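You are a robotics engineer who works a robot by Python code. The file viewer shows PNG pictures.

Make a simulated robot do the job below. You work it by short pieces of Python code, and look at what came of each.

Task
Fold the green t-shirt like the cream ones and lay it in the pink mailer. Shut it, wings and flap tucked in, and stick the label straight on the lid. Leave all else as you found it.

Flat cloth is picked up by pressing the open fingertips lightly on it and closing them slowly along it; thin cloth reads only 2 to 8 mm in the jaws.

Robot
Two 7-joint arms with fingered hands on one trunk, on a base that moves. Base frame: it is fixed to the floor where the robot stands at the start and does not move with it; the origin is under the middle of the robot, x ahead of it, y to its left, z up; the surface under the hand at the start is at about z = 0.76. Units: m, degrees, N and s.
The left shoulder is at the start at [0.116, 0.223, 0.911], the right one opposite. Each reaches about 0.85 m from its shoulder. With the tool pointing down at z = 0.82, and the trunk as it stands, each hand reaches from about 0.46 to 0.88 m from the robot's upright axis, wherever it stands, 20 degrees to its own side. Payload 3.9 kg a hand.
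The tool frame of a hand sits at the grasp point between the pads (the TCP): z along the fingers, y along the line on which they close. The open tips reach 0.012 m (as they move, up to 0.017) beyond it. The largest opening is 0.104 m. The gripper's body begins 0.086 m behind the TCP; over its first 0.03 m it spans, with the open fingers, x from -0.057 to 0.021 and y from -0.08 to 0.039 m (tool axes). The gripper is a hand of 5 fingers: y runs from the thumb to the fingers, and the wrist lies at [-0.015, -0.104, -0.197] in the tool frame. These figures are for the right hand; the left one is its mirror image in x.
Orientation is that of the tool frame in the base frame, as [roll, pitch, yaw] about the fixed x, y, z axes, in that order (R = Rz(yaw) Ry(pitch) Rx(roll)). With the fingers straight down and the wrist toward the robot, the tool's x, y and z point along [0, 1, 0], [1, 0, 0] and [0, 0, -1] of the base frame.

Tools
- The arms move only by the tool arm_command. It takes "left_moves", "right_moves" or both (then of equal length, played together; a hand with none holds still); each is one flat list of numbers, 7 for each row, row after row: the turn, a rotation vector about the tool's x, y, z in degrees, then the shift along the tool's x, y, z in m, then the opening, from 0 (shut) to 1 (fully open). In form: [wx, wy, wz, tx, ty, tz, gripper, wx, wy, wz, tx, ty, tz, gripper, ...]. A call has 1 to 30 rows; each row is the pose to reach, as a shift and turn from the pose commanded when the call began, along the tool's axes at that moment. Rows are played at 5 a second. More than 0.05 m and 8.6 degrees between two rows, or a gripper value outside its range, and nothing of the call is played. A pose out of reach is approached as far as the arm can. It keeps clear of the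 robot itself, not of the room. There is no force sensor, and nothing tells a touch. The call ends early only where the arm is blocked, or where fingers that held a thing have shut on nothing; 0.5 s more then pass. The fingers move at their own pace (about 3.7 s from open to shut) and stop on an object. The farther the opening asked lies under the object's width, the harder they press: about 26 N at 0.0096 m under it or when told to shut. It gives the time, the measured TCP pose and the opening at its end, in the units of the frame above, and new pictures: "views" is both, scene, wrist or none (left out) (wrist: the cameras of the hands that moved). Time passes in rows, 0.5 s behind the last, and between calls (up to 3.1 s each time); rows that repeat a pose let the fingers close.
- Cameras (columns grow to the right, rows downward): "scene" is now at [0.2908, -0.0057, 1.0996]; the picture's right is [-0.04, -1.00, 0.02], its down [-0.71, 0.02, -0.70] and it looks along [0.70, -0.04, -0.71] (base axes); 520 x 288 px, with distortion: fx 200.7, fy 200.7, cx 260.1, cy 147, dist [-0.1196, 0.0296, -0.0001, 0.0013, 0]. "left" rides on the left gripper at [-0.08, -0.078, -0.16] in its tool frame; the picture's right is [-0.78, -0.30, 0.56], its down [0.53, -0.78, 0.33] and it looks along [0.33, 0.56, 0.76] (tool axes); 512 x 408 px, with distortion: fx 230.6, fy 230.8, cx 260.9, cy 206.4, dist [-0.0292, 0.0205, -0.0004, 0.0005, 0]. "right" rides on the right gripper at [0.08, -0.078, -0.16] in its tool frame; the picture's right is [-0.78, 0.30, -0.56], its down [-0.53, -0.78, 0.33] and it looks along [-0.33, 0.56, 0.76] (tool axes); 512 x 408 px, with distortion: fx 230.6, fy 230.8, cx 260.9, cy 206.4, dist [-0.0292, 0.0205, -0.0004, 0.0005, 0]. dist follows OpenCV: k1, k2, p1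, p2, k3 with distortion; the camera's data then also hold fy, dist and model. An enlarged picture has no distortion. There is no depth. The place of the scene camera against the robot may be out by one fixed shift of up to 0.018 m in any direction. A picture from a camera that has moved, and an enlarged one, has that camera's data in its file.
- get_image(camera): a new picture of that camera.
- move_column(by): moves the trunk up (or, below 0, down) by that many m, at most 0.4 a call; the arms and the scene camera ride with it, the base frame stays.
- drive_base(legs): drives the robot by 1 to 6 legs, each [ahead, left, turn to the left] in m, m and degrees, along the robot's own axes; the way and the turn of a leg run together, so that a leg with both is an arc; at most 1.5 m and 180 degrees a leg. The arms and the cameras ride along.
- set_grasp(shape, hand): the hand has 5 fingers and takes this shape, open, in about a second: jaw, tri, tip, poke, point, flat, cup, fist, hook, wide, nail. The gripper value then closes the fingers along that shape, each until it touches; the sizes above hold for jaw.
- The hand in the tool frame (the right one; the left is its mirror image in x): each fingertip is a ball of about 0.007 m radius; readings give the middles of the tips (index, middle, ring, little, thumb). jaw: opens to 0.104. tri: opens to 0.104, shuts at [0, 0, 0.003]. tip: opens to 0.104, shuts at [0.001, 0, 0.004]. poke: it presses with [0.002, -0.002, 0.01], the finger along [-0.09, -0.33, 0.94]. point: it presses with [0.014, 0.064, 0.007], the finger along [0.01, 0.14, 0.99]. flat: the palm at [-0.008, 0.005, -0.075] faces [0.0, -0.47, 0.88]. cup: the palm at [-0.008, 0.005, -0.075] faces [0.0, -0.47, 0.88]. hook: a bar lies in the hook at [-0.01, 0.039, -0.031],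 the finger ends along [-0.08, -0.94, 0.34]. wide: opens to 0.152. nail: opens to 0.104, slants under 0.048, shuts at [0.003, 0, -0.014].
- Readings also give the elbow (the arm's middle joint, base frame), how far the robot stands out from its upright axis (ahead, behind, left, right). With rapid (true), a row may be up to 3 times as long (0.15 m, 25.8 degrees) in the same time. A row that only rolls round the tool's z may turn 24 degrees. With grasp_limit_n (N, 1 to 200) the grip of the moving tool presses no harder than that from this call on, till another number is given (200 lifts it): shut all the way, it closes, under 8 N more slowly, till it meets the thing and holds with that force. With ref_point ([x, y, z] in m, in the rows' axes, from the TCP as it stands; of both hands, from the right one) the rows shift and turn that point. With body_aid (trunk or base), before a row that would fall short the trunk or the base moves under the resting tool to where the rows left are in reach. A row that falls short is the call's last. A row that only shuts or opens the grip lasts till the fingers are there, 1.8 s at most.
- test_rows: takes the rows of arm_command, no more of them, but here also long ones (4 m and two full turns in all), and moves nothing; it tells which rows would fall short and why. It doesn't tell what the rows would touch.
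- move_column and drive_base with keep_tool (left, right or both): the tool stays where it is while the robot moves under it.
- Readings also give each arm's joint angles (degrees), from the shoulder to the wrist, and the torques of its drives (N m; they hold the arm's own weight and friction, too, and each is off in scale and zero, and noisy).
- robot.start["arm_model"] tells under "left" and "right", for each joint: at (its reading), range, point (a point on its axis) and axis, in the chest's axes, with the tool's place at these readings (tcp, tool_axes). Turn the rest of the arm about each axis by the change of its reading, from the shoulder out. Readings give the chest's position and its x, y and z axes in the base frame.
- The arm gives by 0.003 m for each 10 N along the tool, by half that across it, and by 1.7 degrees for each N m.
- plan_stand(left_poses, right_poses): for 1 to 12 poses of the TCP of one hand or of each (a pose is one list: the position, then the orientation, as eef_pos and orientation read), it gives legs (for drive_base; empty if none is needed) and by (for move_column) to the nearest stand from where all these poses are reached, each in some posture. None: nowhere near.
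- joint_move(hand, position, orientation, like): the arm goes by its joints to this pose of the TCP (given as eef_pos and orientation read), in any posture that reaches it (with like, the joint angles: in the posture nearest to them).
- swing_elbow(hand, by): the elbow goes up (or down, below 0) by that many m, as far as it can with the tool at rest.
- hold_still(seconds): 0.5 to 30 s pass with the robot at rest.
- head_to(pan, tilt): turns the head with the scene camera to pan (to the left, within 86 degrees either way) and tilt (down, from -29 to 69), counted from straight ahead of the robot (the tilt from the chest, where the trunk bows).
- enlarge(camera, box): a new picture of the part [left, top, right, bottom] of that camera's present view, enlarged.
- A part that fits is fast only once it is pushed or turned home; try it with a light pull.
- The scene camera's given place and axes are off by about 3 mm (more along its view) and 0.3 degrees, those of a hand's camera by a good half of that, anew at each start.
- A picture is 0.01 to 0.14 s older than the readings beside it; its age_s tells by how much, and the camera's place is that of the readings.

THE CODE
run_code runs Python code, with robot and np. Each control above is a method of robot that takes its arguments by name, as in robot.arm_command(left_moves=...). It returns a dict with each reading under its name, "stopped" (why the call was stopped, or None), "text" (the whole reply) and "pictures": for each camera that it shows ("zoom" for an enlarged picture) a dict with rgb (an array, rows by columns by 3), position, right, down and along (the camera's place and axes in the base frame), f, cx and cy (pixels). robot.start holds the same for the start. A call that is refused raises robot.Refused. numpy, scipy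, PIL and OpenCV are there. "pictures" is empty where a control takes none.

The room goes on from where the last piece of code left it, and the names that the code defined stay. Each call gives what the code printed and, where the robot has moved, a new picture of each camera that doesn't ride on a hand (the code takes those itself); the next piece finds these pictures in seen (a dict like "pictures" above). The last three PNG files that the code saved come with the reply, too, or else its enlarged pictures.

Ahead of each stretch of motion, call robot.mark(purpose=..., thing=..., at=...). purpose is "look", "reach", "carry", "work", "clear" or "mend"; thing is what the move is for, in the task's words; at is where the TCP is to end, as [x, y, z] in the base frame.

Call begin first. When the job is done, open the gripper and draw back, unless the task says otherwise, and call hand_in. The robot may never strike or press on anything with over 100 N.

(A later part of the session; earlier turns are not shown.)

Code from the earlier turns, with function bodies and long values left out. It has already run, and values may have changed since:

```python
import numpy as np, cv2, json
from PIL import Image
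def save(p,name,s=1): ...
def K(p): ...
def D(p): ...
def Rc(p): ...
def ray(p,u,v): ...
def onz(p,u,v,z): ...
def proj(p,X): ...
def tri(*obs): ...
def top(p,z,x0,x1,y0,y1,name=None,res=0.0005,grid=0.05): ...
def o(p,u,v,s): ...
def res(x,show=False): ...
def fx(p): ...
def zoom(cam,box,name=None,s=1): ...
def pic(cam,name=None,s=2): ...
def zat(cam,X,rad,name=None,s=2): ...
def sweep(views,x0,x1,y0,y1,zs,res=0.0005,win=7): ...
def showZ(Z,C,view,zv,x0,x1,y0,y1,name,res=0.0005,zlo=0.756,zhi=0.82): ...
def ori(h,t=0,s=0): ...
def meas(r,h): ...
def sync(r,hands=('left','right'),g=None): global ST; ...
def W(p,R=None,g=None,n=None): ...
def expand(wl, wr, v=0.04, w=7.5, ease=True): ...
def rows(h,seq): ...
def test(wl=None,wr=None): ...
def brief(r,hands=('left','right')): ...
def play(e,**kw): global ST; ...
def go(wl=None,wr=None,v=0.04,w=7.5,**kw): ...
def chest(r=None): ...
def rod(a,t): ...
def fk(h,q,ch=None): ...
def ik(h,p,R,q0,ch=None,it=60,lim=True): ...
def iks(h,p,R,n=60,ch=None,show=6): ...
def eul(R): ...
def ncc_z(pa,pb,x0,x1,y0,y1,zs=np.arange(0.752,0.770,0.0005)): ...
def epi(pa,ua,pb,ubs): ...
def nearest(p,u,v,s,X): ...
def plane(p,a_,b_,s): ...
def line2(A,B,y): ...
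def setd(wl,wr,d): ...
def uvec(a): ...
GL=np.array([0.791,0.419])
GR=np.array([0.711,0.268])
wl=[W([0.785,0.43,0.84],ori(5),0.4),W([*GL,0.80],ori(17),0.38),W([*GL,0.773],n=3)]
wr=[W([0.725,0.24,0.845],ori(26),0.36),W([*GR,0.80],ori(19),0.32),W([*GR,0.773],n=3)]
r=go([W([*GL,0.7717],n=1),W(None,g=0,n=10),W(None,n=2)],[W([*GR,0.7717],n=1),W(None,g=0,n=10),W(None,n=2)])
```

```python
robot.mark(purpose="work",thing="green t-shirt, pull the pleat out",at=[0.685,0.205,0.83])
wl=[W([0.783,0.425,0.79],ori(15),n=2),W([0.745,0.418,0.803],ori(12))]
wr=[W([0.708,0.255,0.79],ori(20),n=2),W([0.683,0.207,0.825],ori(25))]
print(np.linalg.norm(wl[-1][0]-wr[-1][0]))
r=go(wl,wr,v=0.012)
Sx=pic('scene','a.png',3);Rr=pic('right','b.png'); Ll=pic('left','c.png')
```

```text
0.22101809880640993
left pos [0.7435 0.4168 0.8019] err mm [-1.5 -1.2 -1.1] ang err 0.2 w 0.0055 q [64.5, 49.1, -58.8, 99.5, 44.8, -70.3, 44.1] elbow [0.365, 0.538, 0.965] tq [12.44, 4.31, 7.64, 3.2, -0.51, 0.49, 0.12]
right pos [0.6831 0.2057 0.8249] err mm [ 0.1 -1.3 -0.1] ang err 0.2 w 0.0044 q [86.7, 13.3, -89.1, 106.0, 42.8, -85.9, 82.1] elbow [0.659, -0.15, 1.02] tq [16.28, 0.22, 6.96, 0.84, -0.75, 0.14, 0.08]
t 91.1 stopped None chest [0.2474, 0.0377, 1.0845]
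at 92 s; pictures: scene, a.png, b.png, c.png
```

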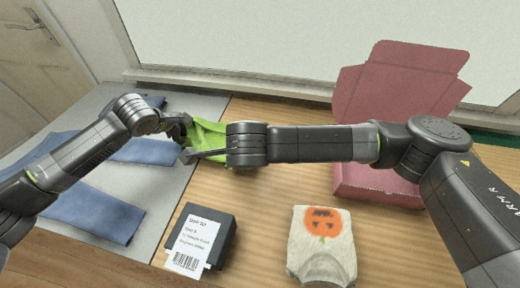

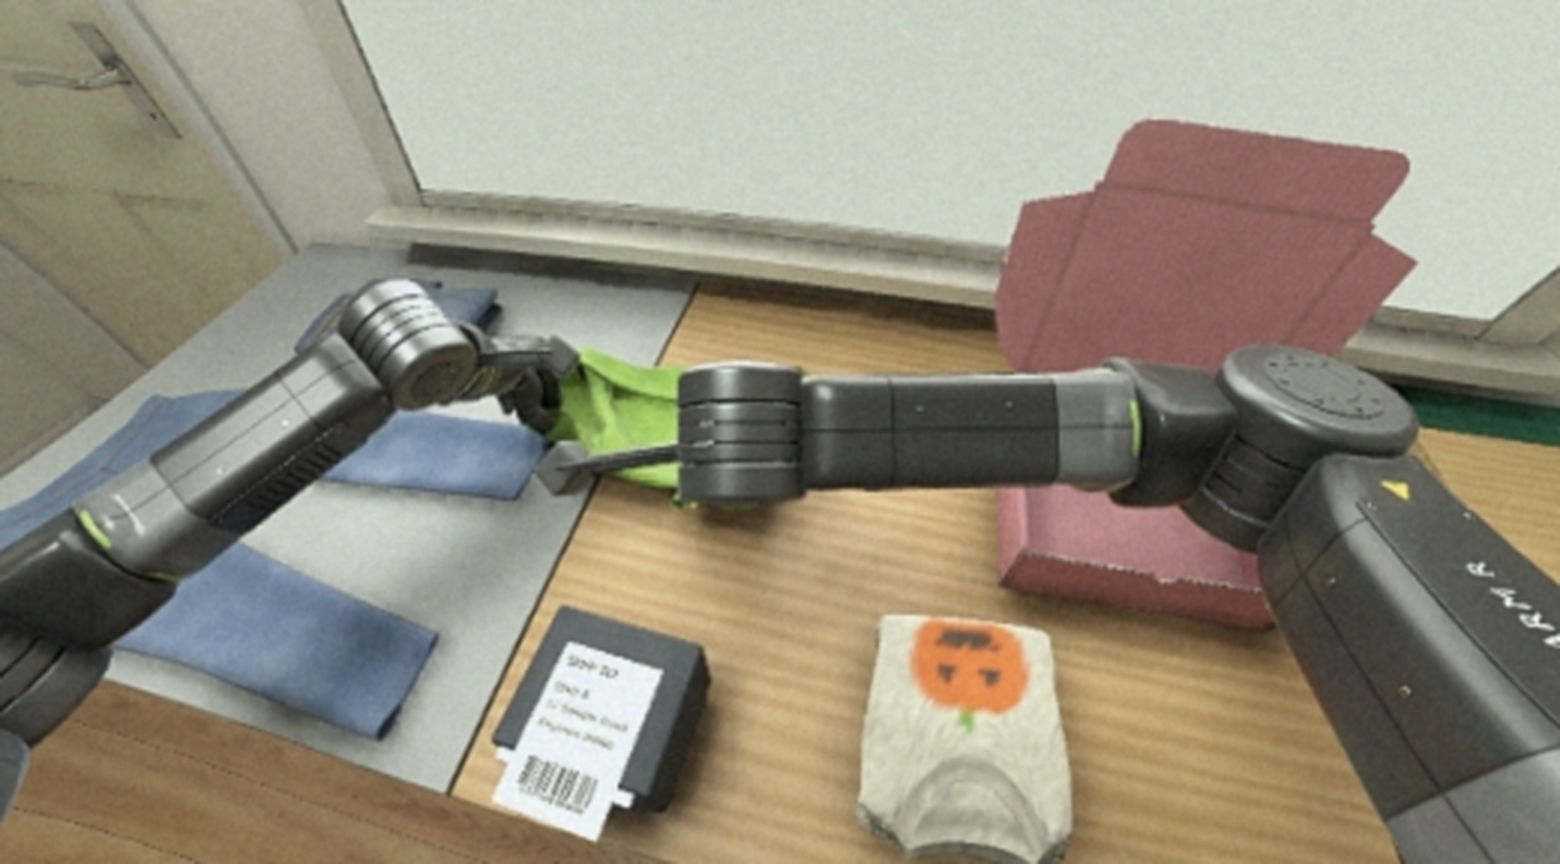

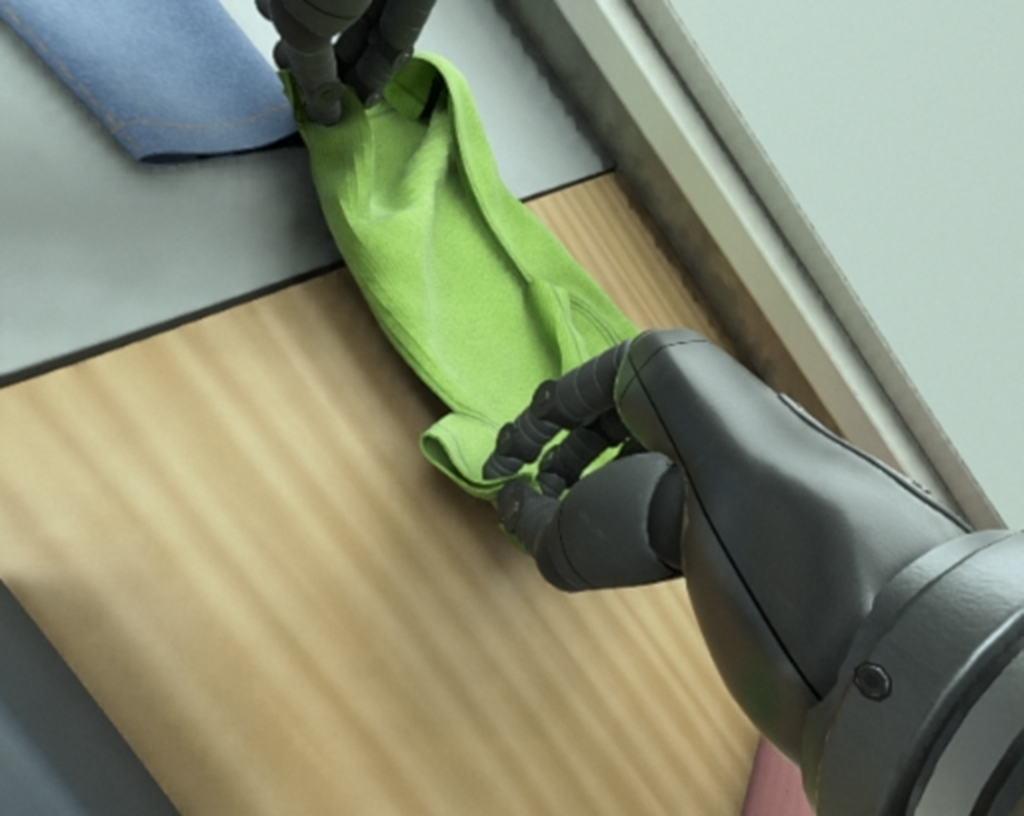

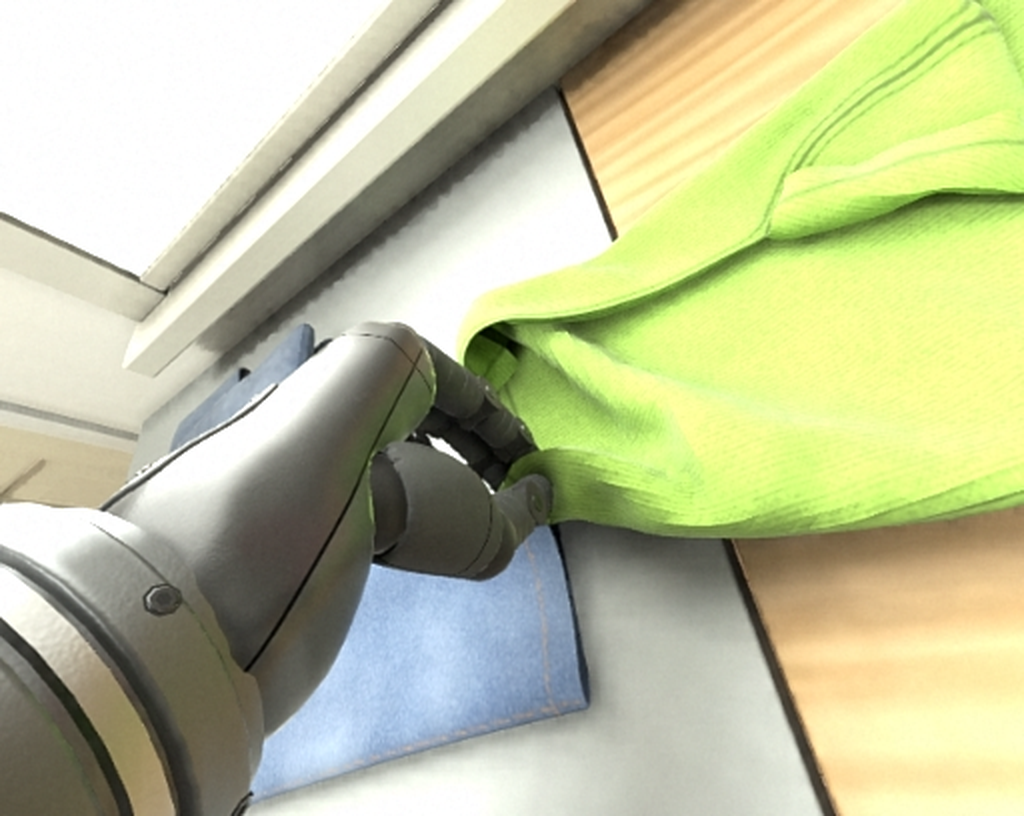

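```python
robot.mark(purpose="carry",thing="green t-shirt",at=[0.62,0.155,0.858])
wl=[W([0.715,0.385,0.80],ori(10)),W([0.645,0.373,0.80],ori(8))]
wr=setd(wl,[W([0.665,0.165,0.835],ori(28)),W([0.618,0.155,0.858],ori(30))],0.229)
test(wl,wr)
r=go(wl,wr,v=0.015)
Sx=pic('scene','a.png',3);Rr=pic('right','b.png'); Ll=pic('left','c.png')
```

```text
every row is in reach
left fingertips at the last pose, as now bent (base frame): [[0.658, 0.371, 0.795], [0.652, 0.385, 0.795], [0.645, 0.4, 0.799], [0.646, 0.416, 0.811], [0.644, 0.371, 0.8]]
right fingertips at the last pose, as now bent (base frame): [[0.621, 0.165, 0.855], [0.631, 0.146, 0.855], [0.636, 0.13, 0.858], [0.645, 0.118, 0.87], [0.618, 0.154, 0.859]]
left pos [0.6438 0.3728 0.7986] err mm [-1.2 -0.2 -1.4] ang err 0.1 w 0.0055 q [57.5, 60.0, -59.1, 123.1, 42.1, -73.0, 53.9] elbow [0.304, 0.563, 0.972] tq [9.36, 5.34, 7.19, 2.55, -0.51, 0.55, 0.02]
right pos [0.6176 0.1522 0.8586] err mm [-0.2 -1.1  0.1] ang err 0.2 w 0.0044 q [88.9, 20.2, -86.8, 125.8, 46.3, -93.0, 86.1] elbow [0.662, -0.189, 1.033] tq [14.31, -0.24, 6.08, 0.57, -0.86, 0.13, 0.09]
t 95.3 stopped None chest [0.2469, 0.0373, 1.0839]
at 95 s; pictures: scene, a.png, b.png, c.png
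```

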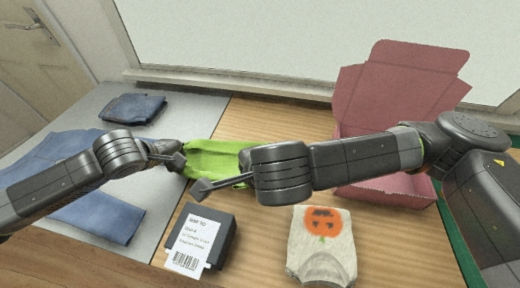

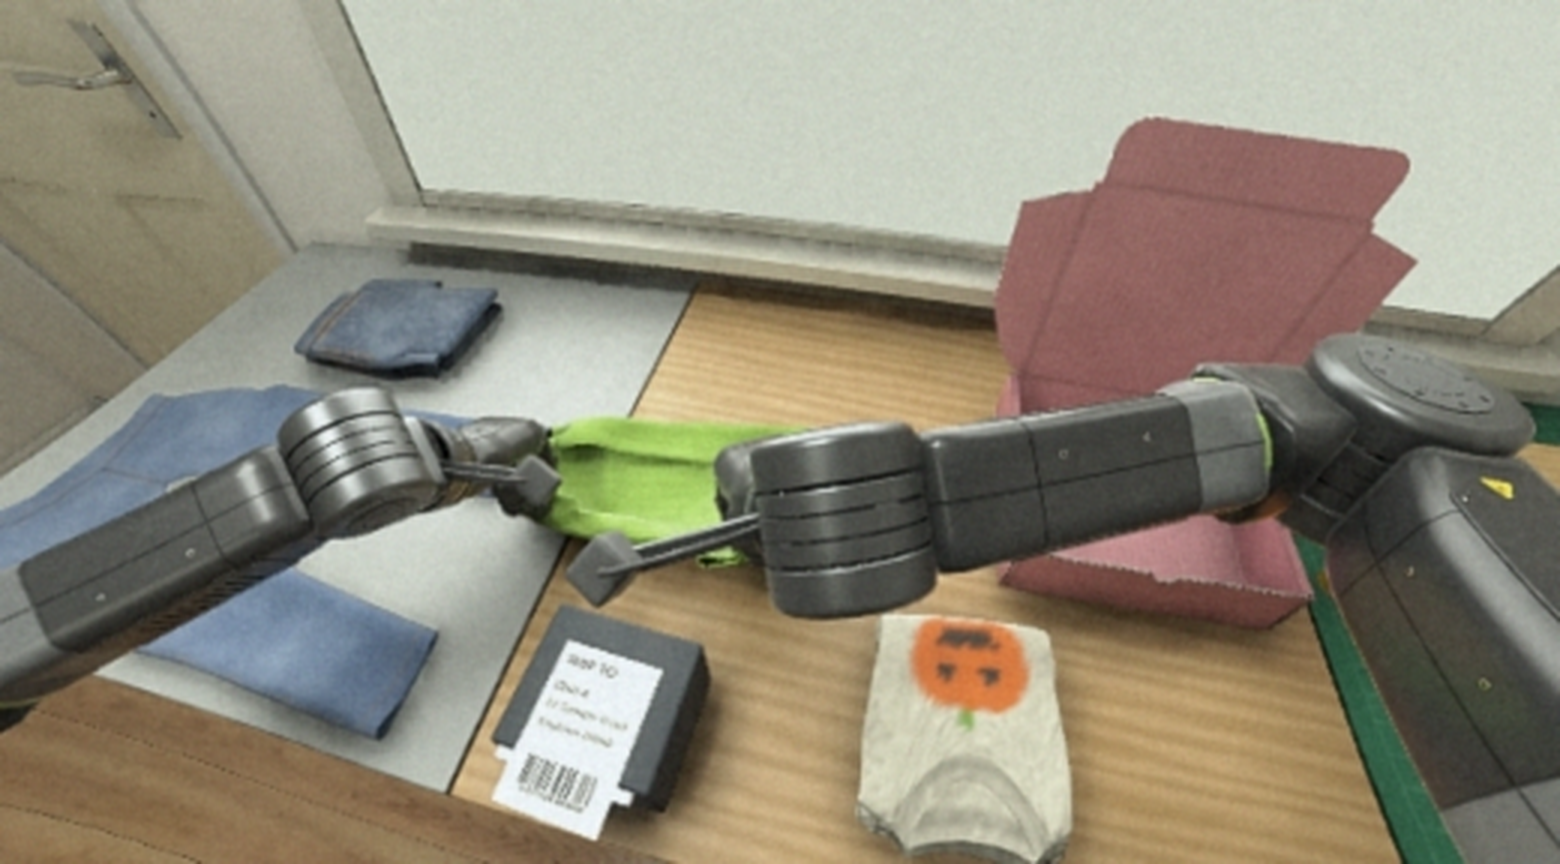

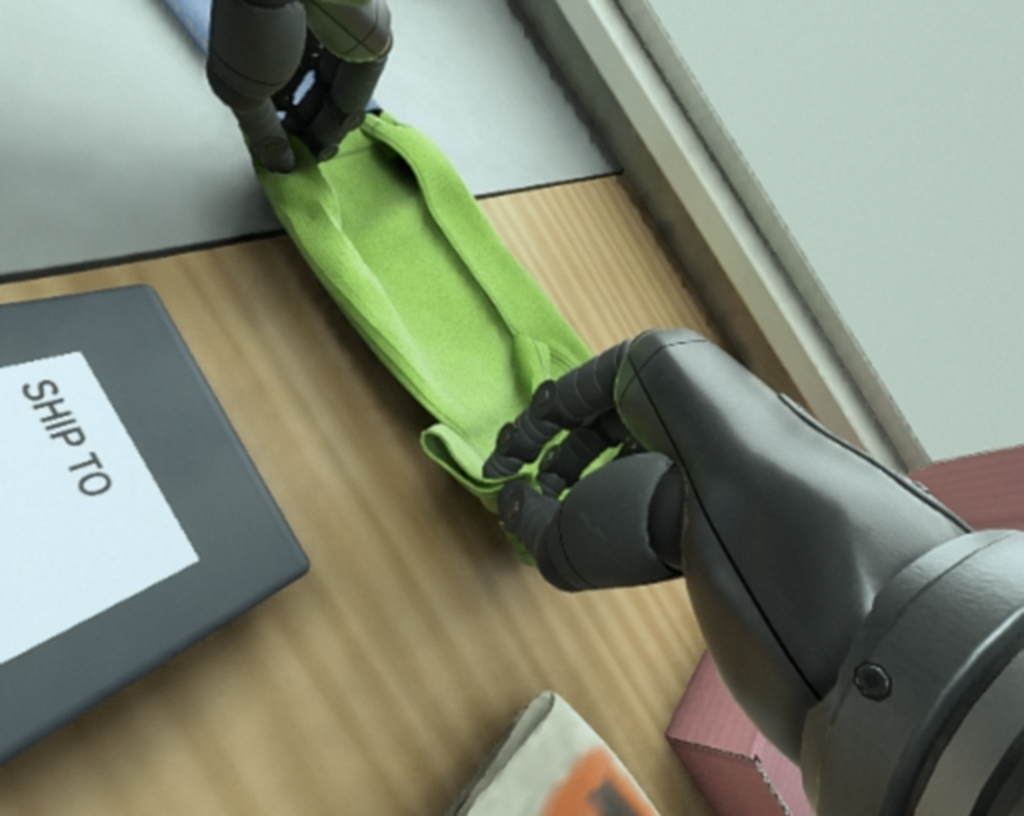

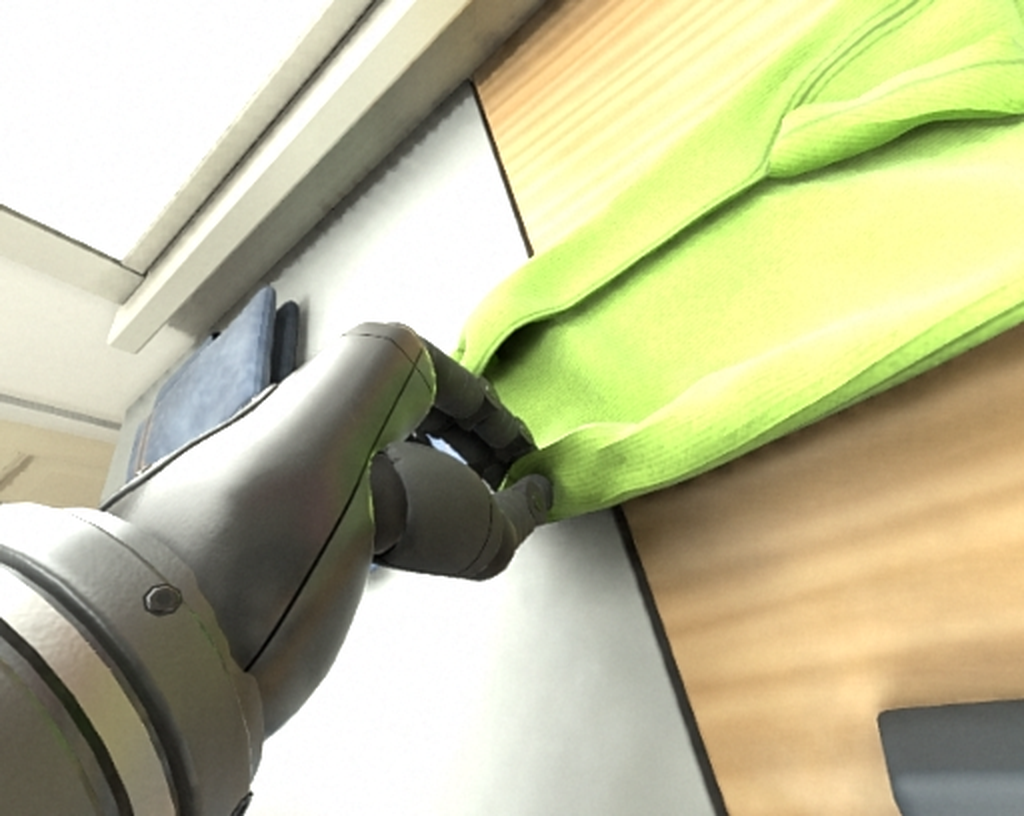

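```python
zs=zoom('scene',[170,125,270,200],'a.png',2.5); zr=zoom('right',[115,40,310,230],'b.png',2)
t1=top(zs,0.768,0.58,0.90,0.05,0.50,res=0.0005,grid=0.02);t2=top(Ll,0.768,0.58,0.90,0.05,0.50,res=0.0005,grid=0.02);t3=top(zr,0.768,0.58,0.90,0.05,0.50,res=0.0005,grid=0.02)
Image.fromarray(np.vstack([t2,t3])).save('c.png')
```

```text
at 95 s; pictures: a.png, b.png, c.png
```

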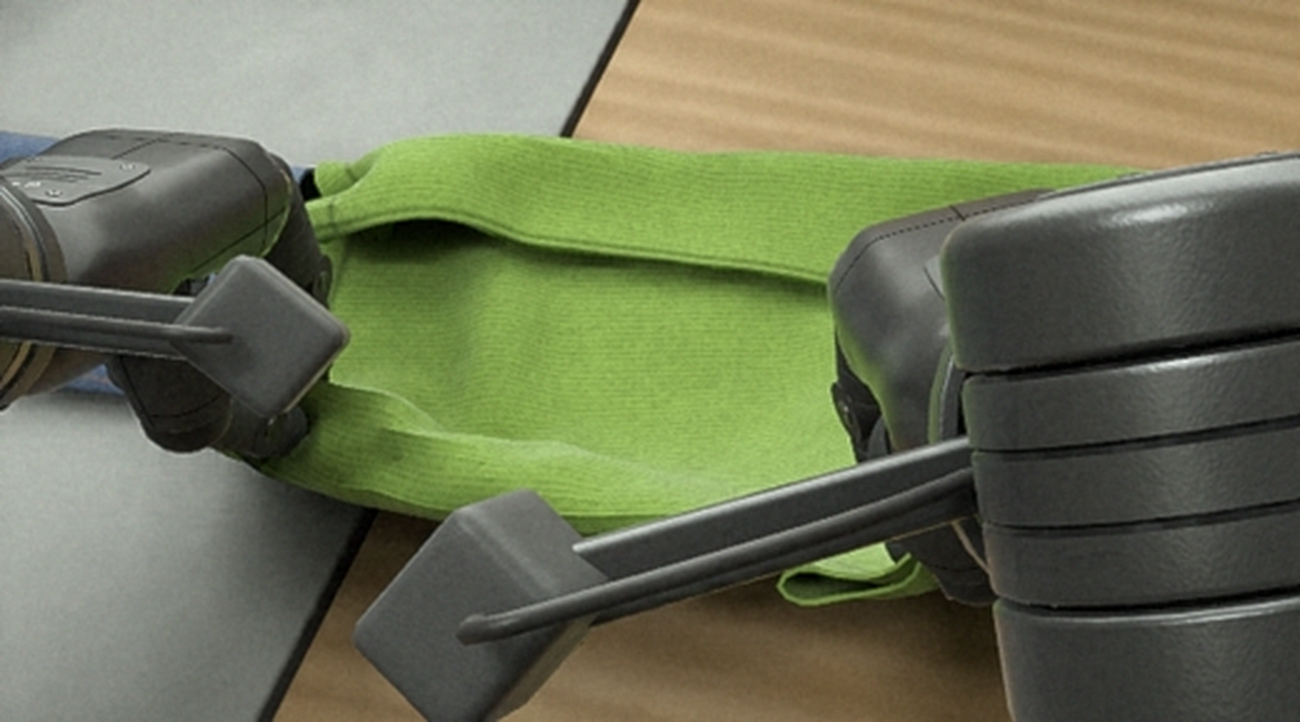

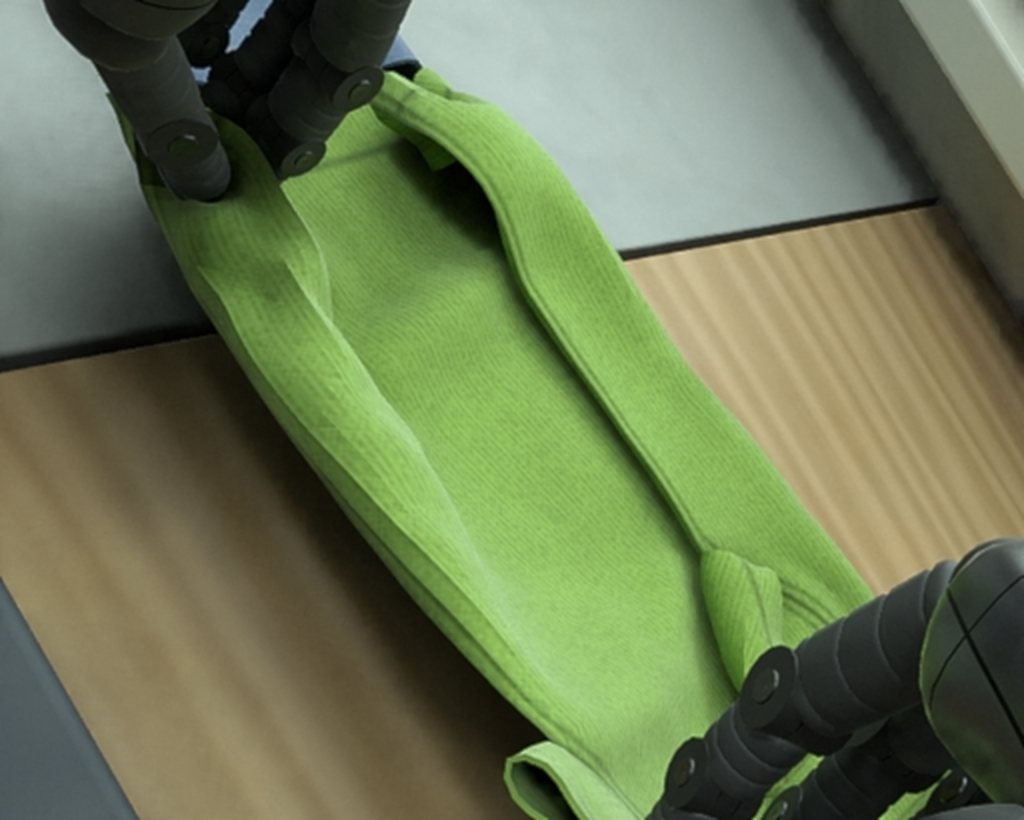

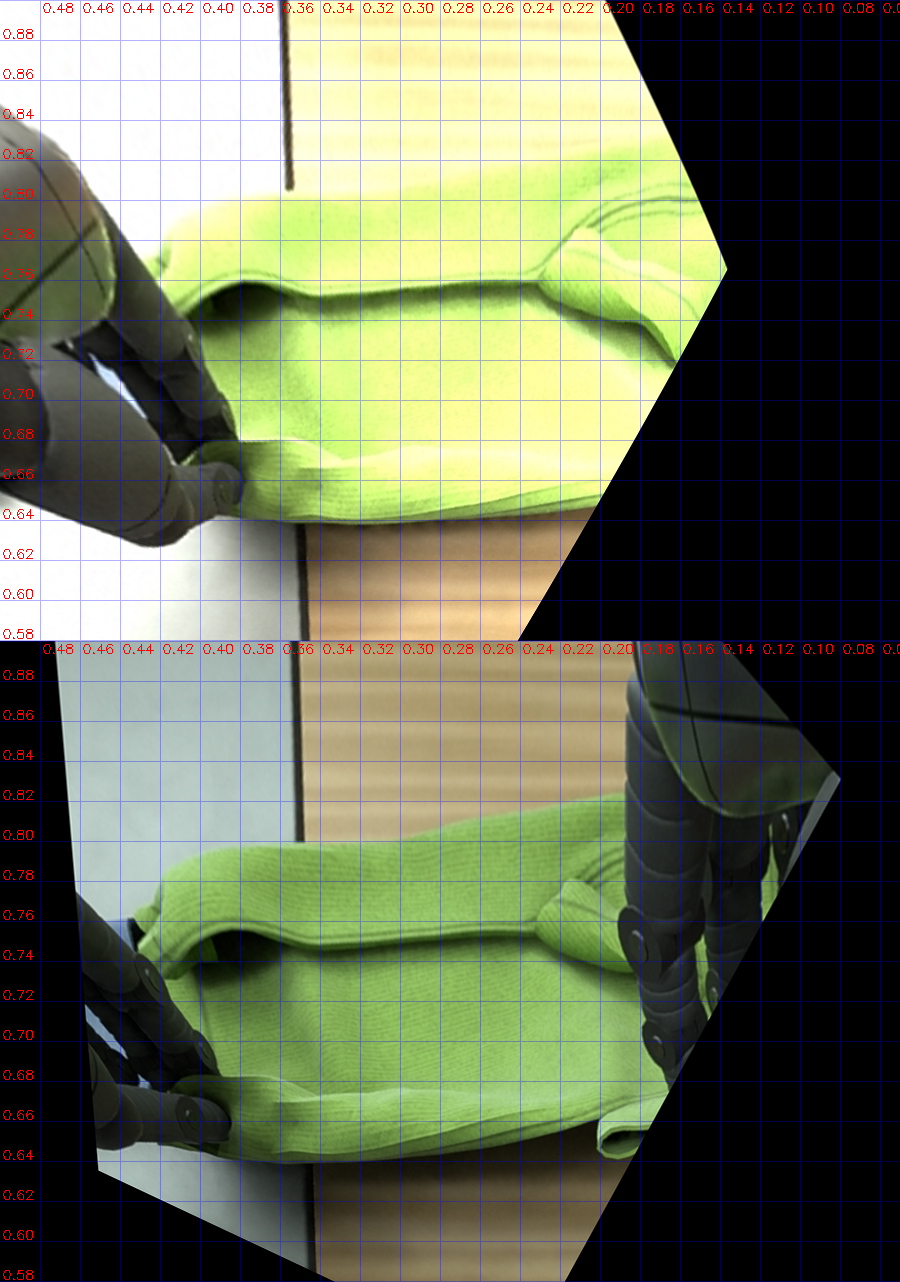

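```python
Cn=np.array([0.78,0.093,0]); uu=uvec(-78.6); nv=uvec(11.4)
def SP(s,t,z): return Cn-s*uu+t*nv+[0,0,z]
robot.mark(purpose="work",thing="green t-shirt, second side fold",at=list(map(float,SP(0.112,0.022,0.802))))
wl=[W(SP(0.304,-0.072,0.797),ori(5,3)),W(SP(0.306,-0.062,0.793),ori(2,7)),W(SP(0.307,-0.05,0.786),ori(0,10))]
wr=[W(SP(0.10,-0.08,0.868),ori(32,5)),W(SP(0.108,-0.015,0.843),ori(34,10)),W(SP(0.112,0.022,0.803),ori(35,14))]
print([round(float(np.linalg.norm(a[0]-b[0])),3) for a,b in zip(wl,wr)]); test(wl,wr)
r=go(wl,wr,v=0.018)
Sx=pic('scene','a.png',3);Rr=pic('right','b.png'); Ll=pic('left','c.png')
```

```text
[0.216, 0.21, 0.209]
every row is in reach
left fingertips at the last pose, as now bent (base frame): [[0.683, 0.38, 0.783], [0.679, 0.394, 0.783], [0.674, 0.41, 0.786], [0.675, 0.426, 0.798], [0.669, 0.382, 0.786]]
right fingertips at the last pose, as now bent (base frame): [[0.782, 0.22, 0.802], [0.794, 0.202, 0.802], [0.799, 0.186, 0.804], [0.807, 0.173, 0.816], [0.78, 0.208, 0.804]]
left pos [0.6687 0.3834 0.7851] err mm [-1.6 -0.7 -0.9] ang err 0.3 w 0.0055 q [51.7, 63.3, -59.3, 120.3, 34.3, -54.4, 48.6] elbow [0.279, 0.567, 0.971] tq [8.61, 6.31, 7.42, 3.34, -0.52, 0.7, 0.02]
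right pos [0.779  0.2068 0.8027] err mm [-0.4 -0.3 -0.3] ang err 0.3 w 0.0044 q [82.5, 20.9, -91.3, 97.9, 27.9, -61.4, 71.0] elbow [0.654, -0.194, 1.0] tq [16.76, 0.65, 7.33, 1.39, -0.98, 0.29, 0.15]
t 98.3 stopped None chest [0.2468, 0.0374, 1.0853]
at 98 s; pictures: scene, a.png, b.png, c.png
```

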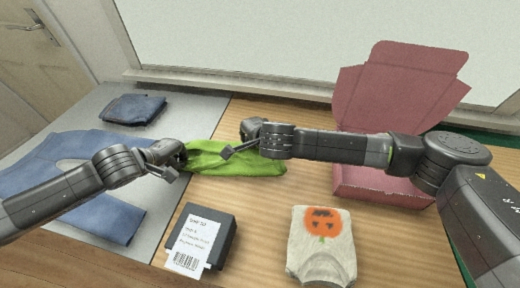

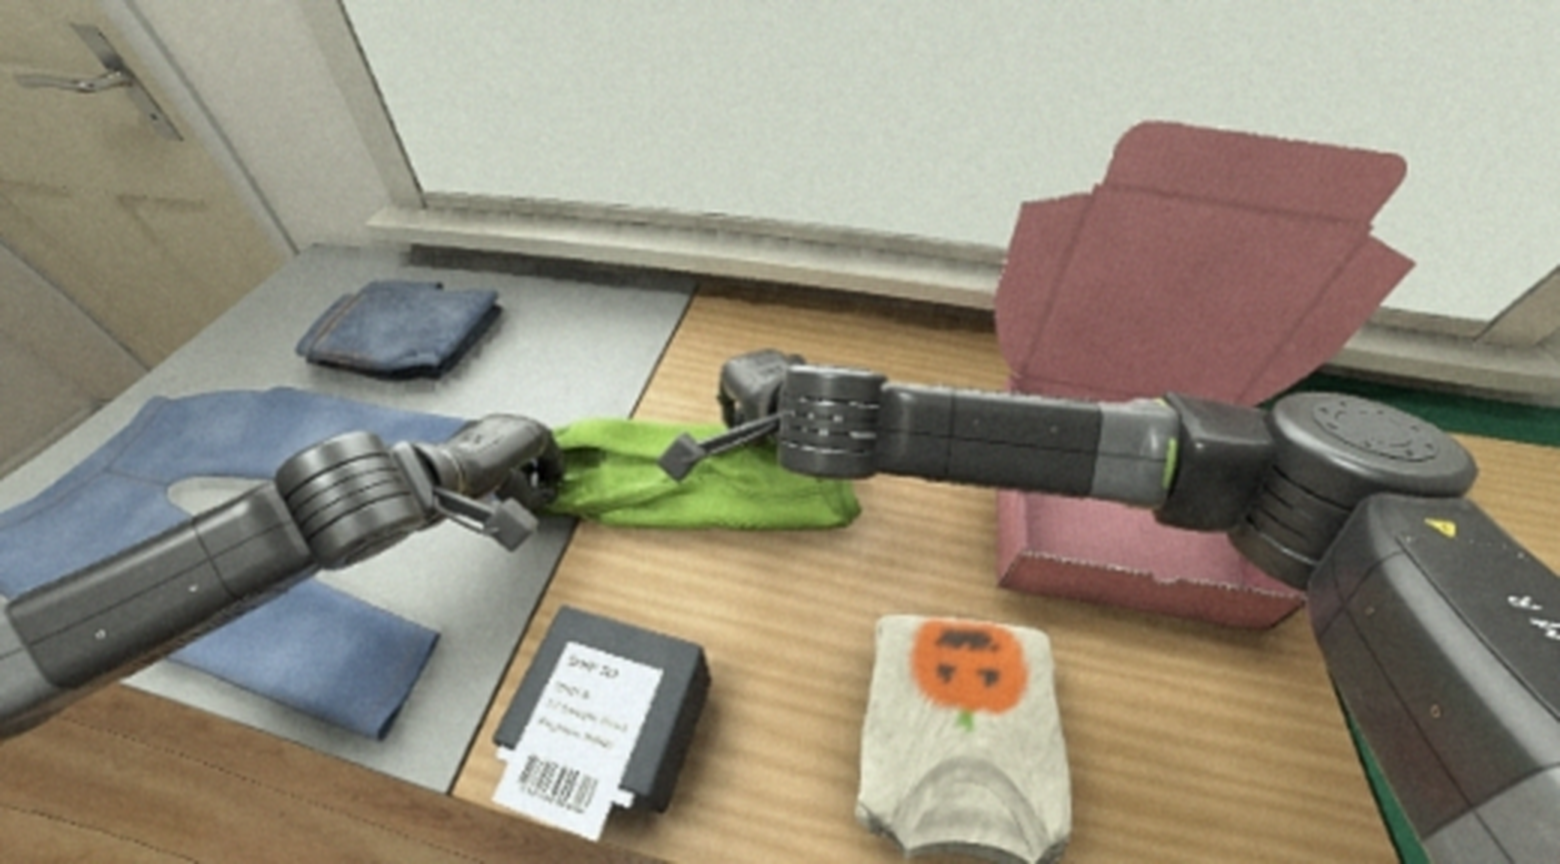

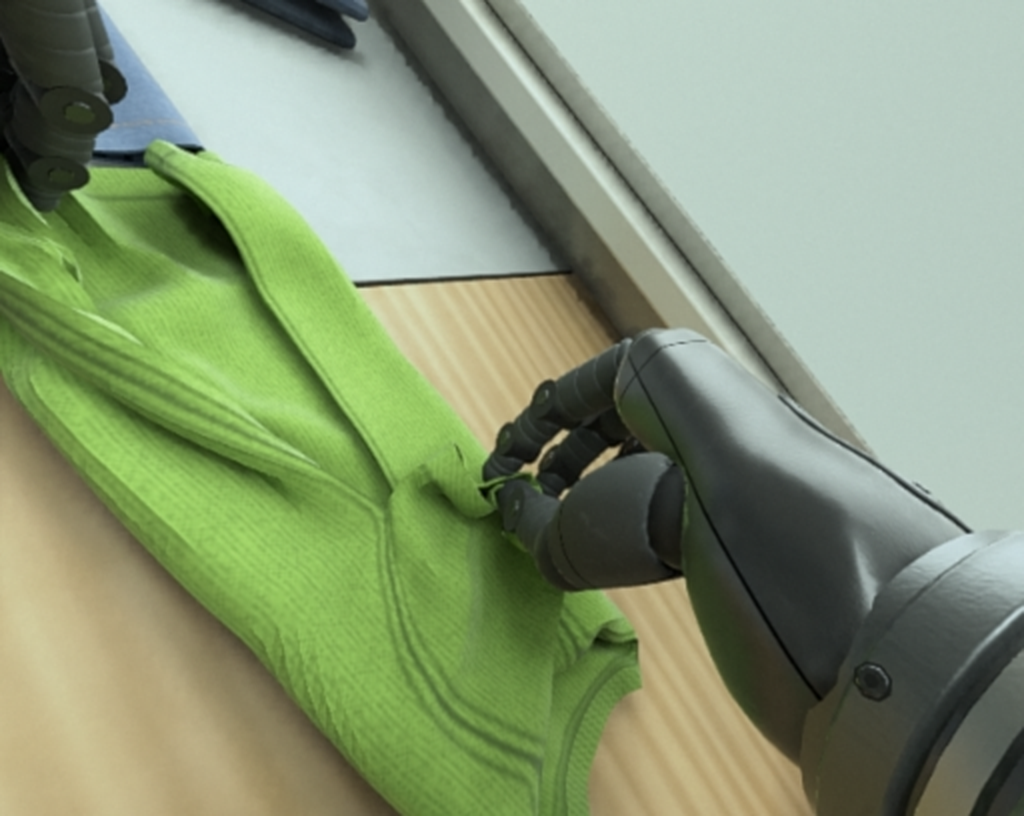

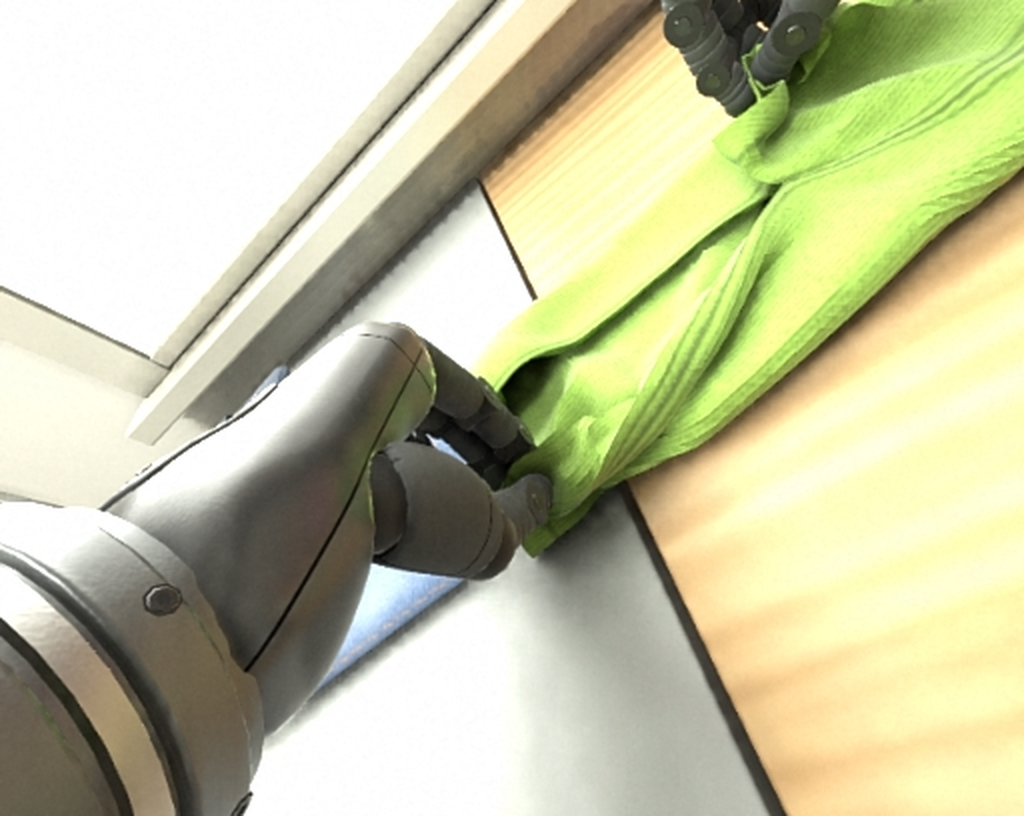

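```python
zs=zoom('scene',[170,120,295,190],'a.png',2.5)
t1=top(zs,0.769,0.60,0.88,0.02,0.48,res=0.0005,grid=0.02);t3=top(Rr,0.769,0.60,0.88,0.02,0.48,res=0.0005,grid=0.02)
Image.fromarray(np.vstack([t1,t3])).save('b.png')
zl=zat('left',[0.68,0.35,0.775],0.06,'c.png')
```

```text
at 98 s; pictures: a.png, b.png, c.png
```

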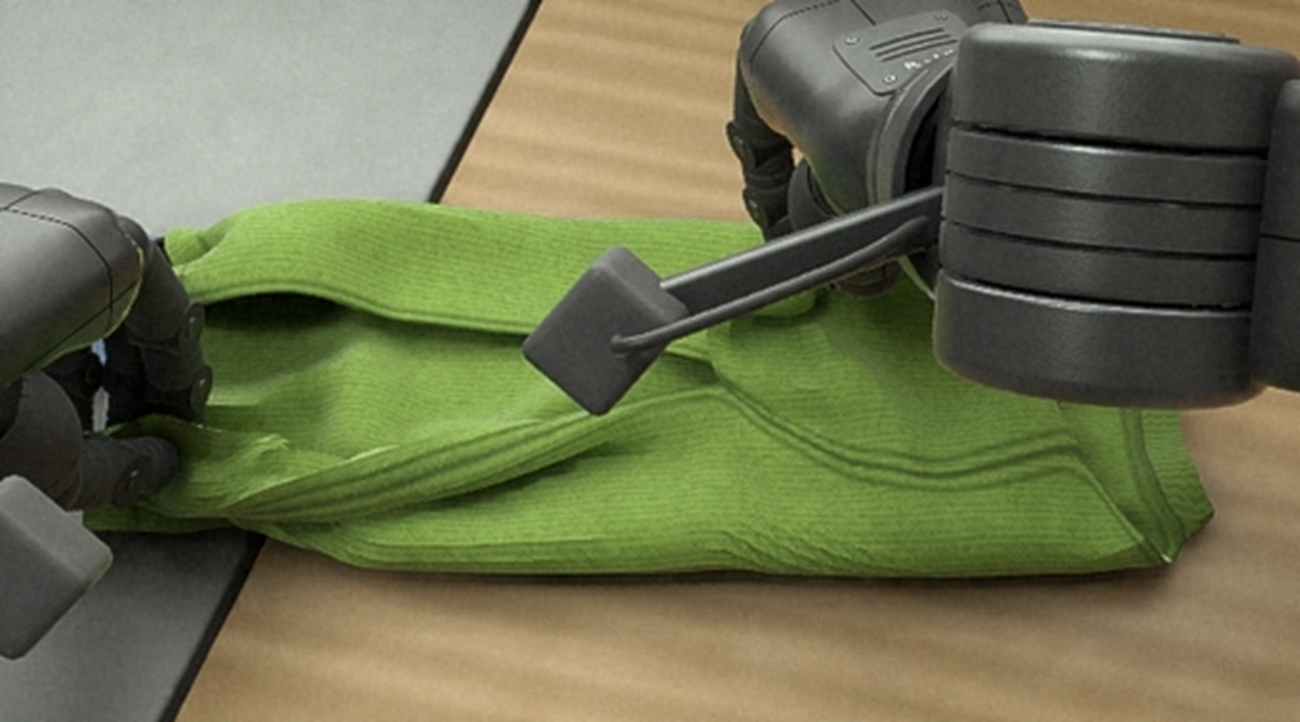

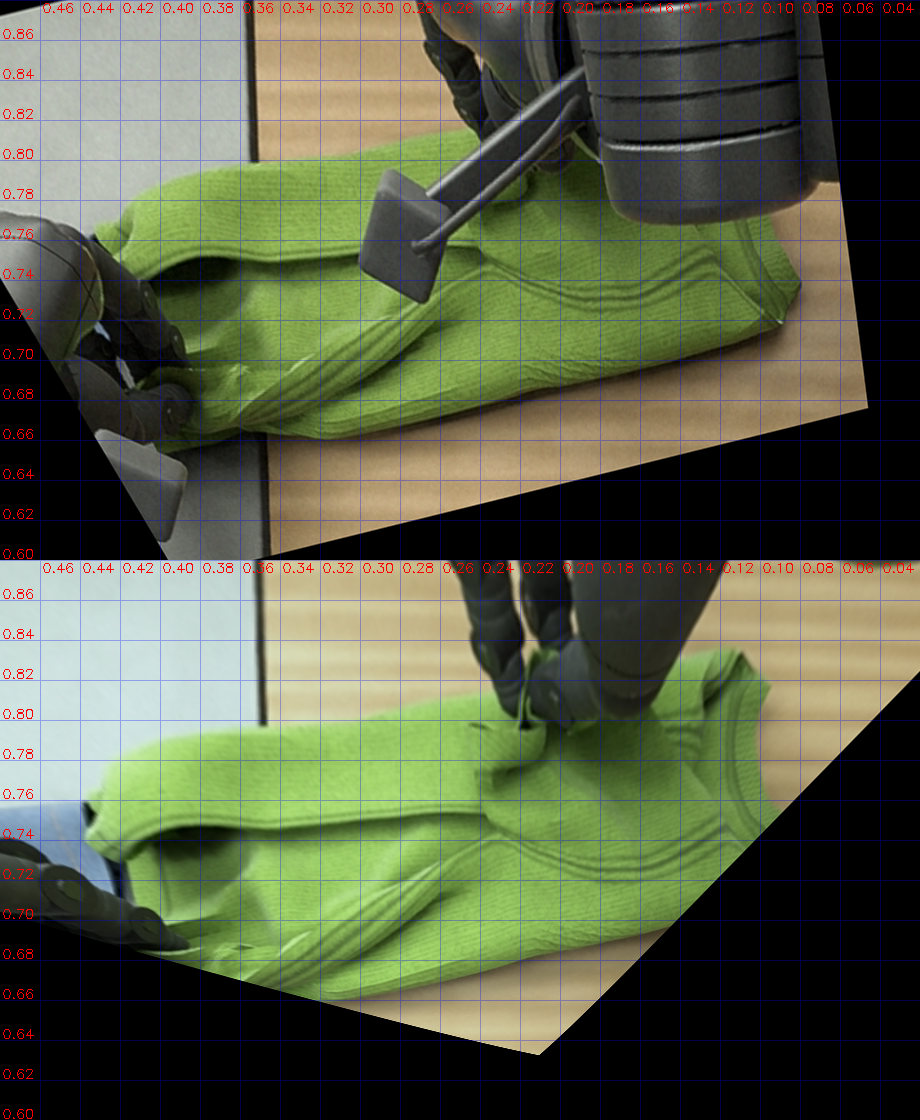

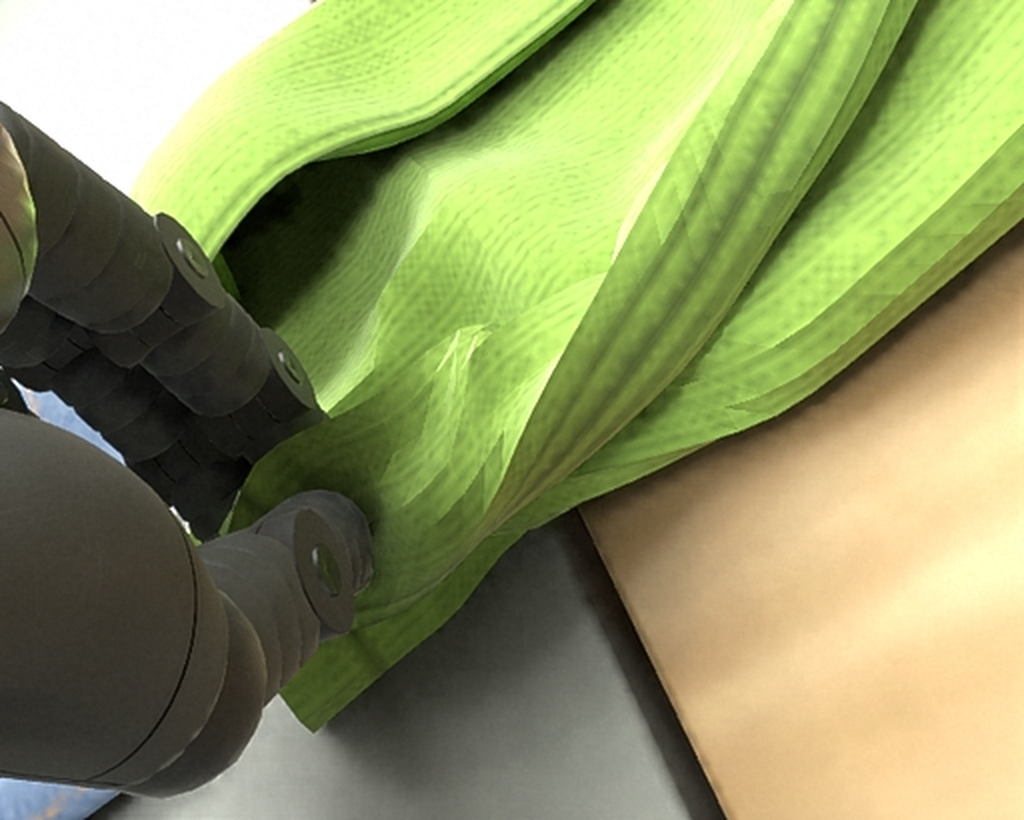

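```python
robot.mark(purpose="mend",thing="green t-shirt, near hem corner",at=list(map(float,SP(0.308,-0.10,0.80))))
wl=[W(SP(0.308,-0.08,0.79),ori(3,5)),W(SP(0.31,-0.102,0.779),ori(6,0)),W(None,None,0.25,n=5),W(SP(0.312,-0.115,0.815),ori(8,0),0.33)]
wr=[W(SP(0.11,-0.012,0.828),ori(34,12)),W(SP(0.11,-0.02,0.832)),W(SP(0.112,-0.004,0.803),n=5),W(None)]
r=go(wl,wr,v=0.015)
zs=zoom('scene',[165,125,295,197],'a.png',2.5);zl=zat('left',[0.64,0.37,0.77],0.08,'b.png');Rr=pic('right')
t1=top(zs,0.769,0.56,0.88,0.02,0.48,res=0.0005,grid=0.02);t3=top(zl,0.767,0.56,0.88,0.02,0.48,res=0.0005,grid=0.02)
Image.fromarray(np.vstack([t1,t3])).save('c.png')
```

```text
left pos [0.6045 0.3762 0.8137] err mm [-1.1  0.1 -1.3] ang err 0.3 w 0.0329 q [56.3, 67.2, -58.4, 131.1, 43.7, -72.4, 56.6] elbow [0.271, 0.576, 0.994] tq [8.36, 5.06, 6.9, 2.11, -0.53, 0.51, 0.02]
right pos [0.7536 0.2008 0.8028] err mm [-0.3 -1.2 -0.2] ang err 0.2 w 0.0044 q [82.3, 21.1, -91.2, 102.5, 28.5, -66.6, 73.2] elbow [0.654, -0.196, 0.999] tq [16.97, 0.1, 7.07, 1.24, -0.92, 0.36, 0.11]
t 101.6 stopped None chest [0.2465, 0.0373, 1.0849]
at 102 s; pictures: scene, a.png, b.png, c.png
```

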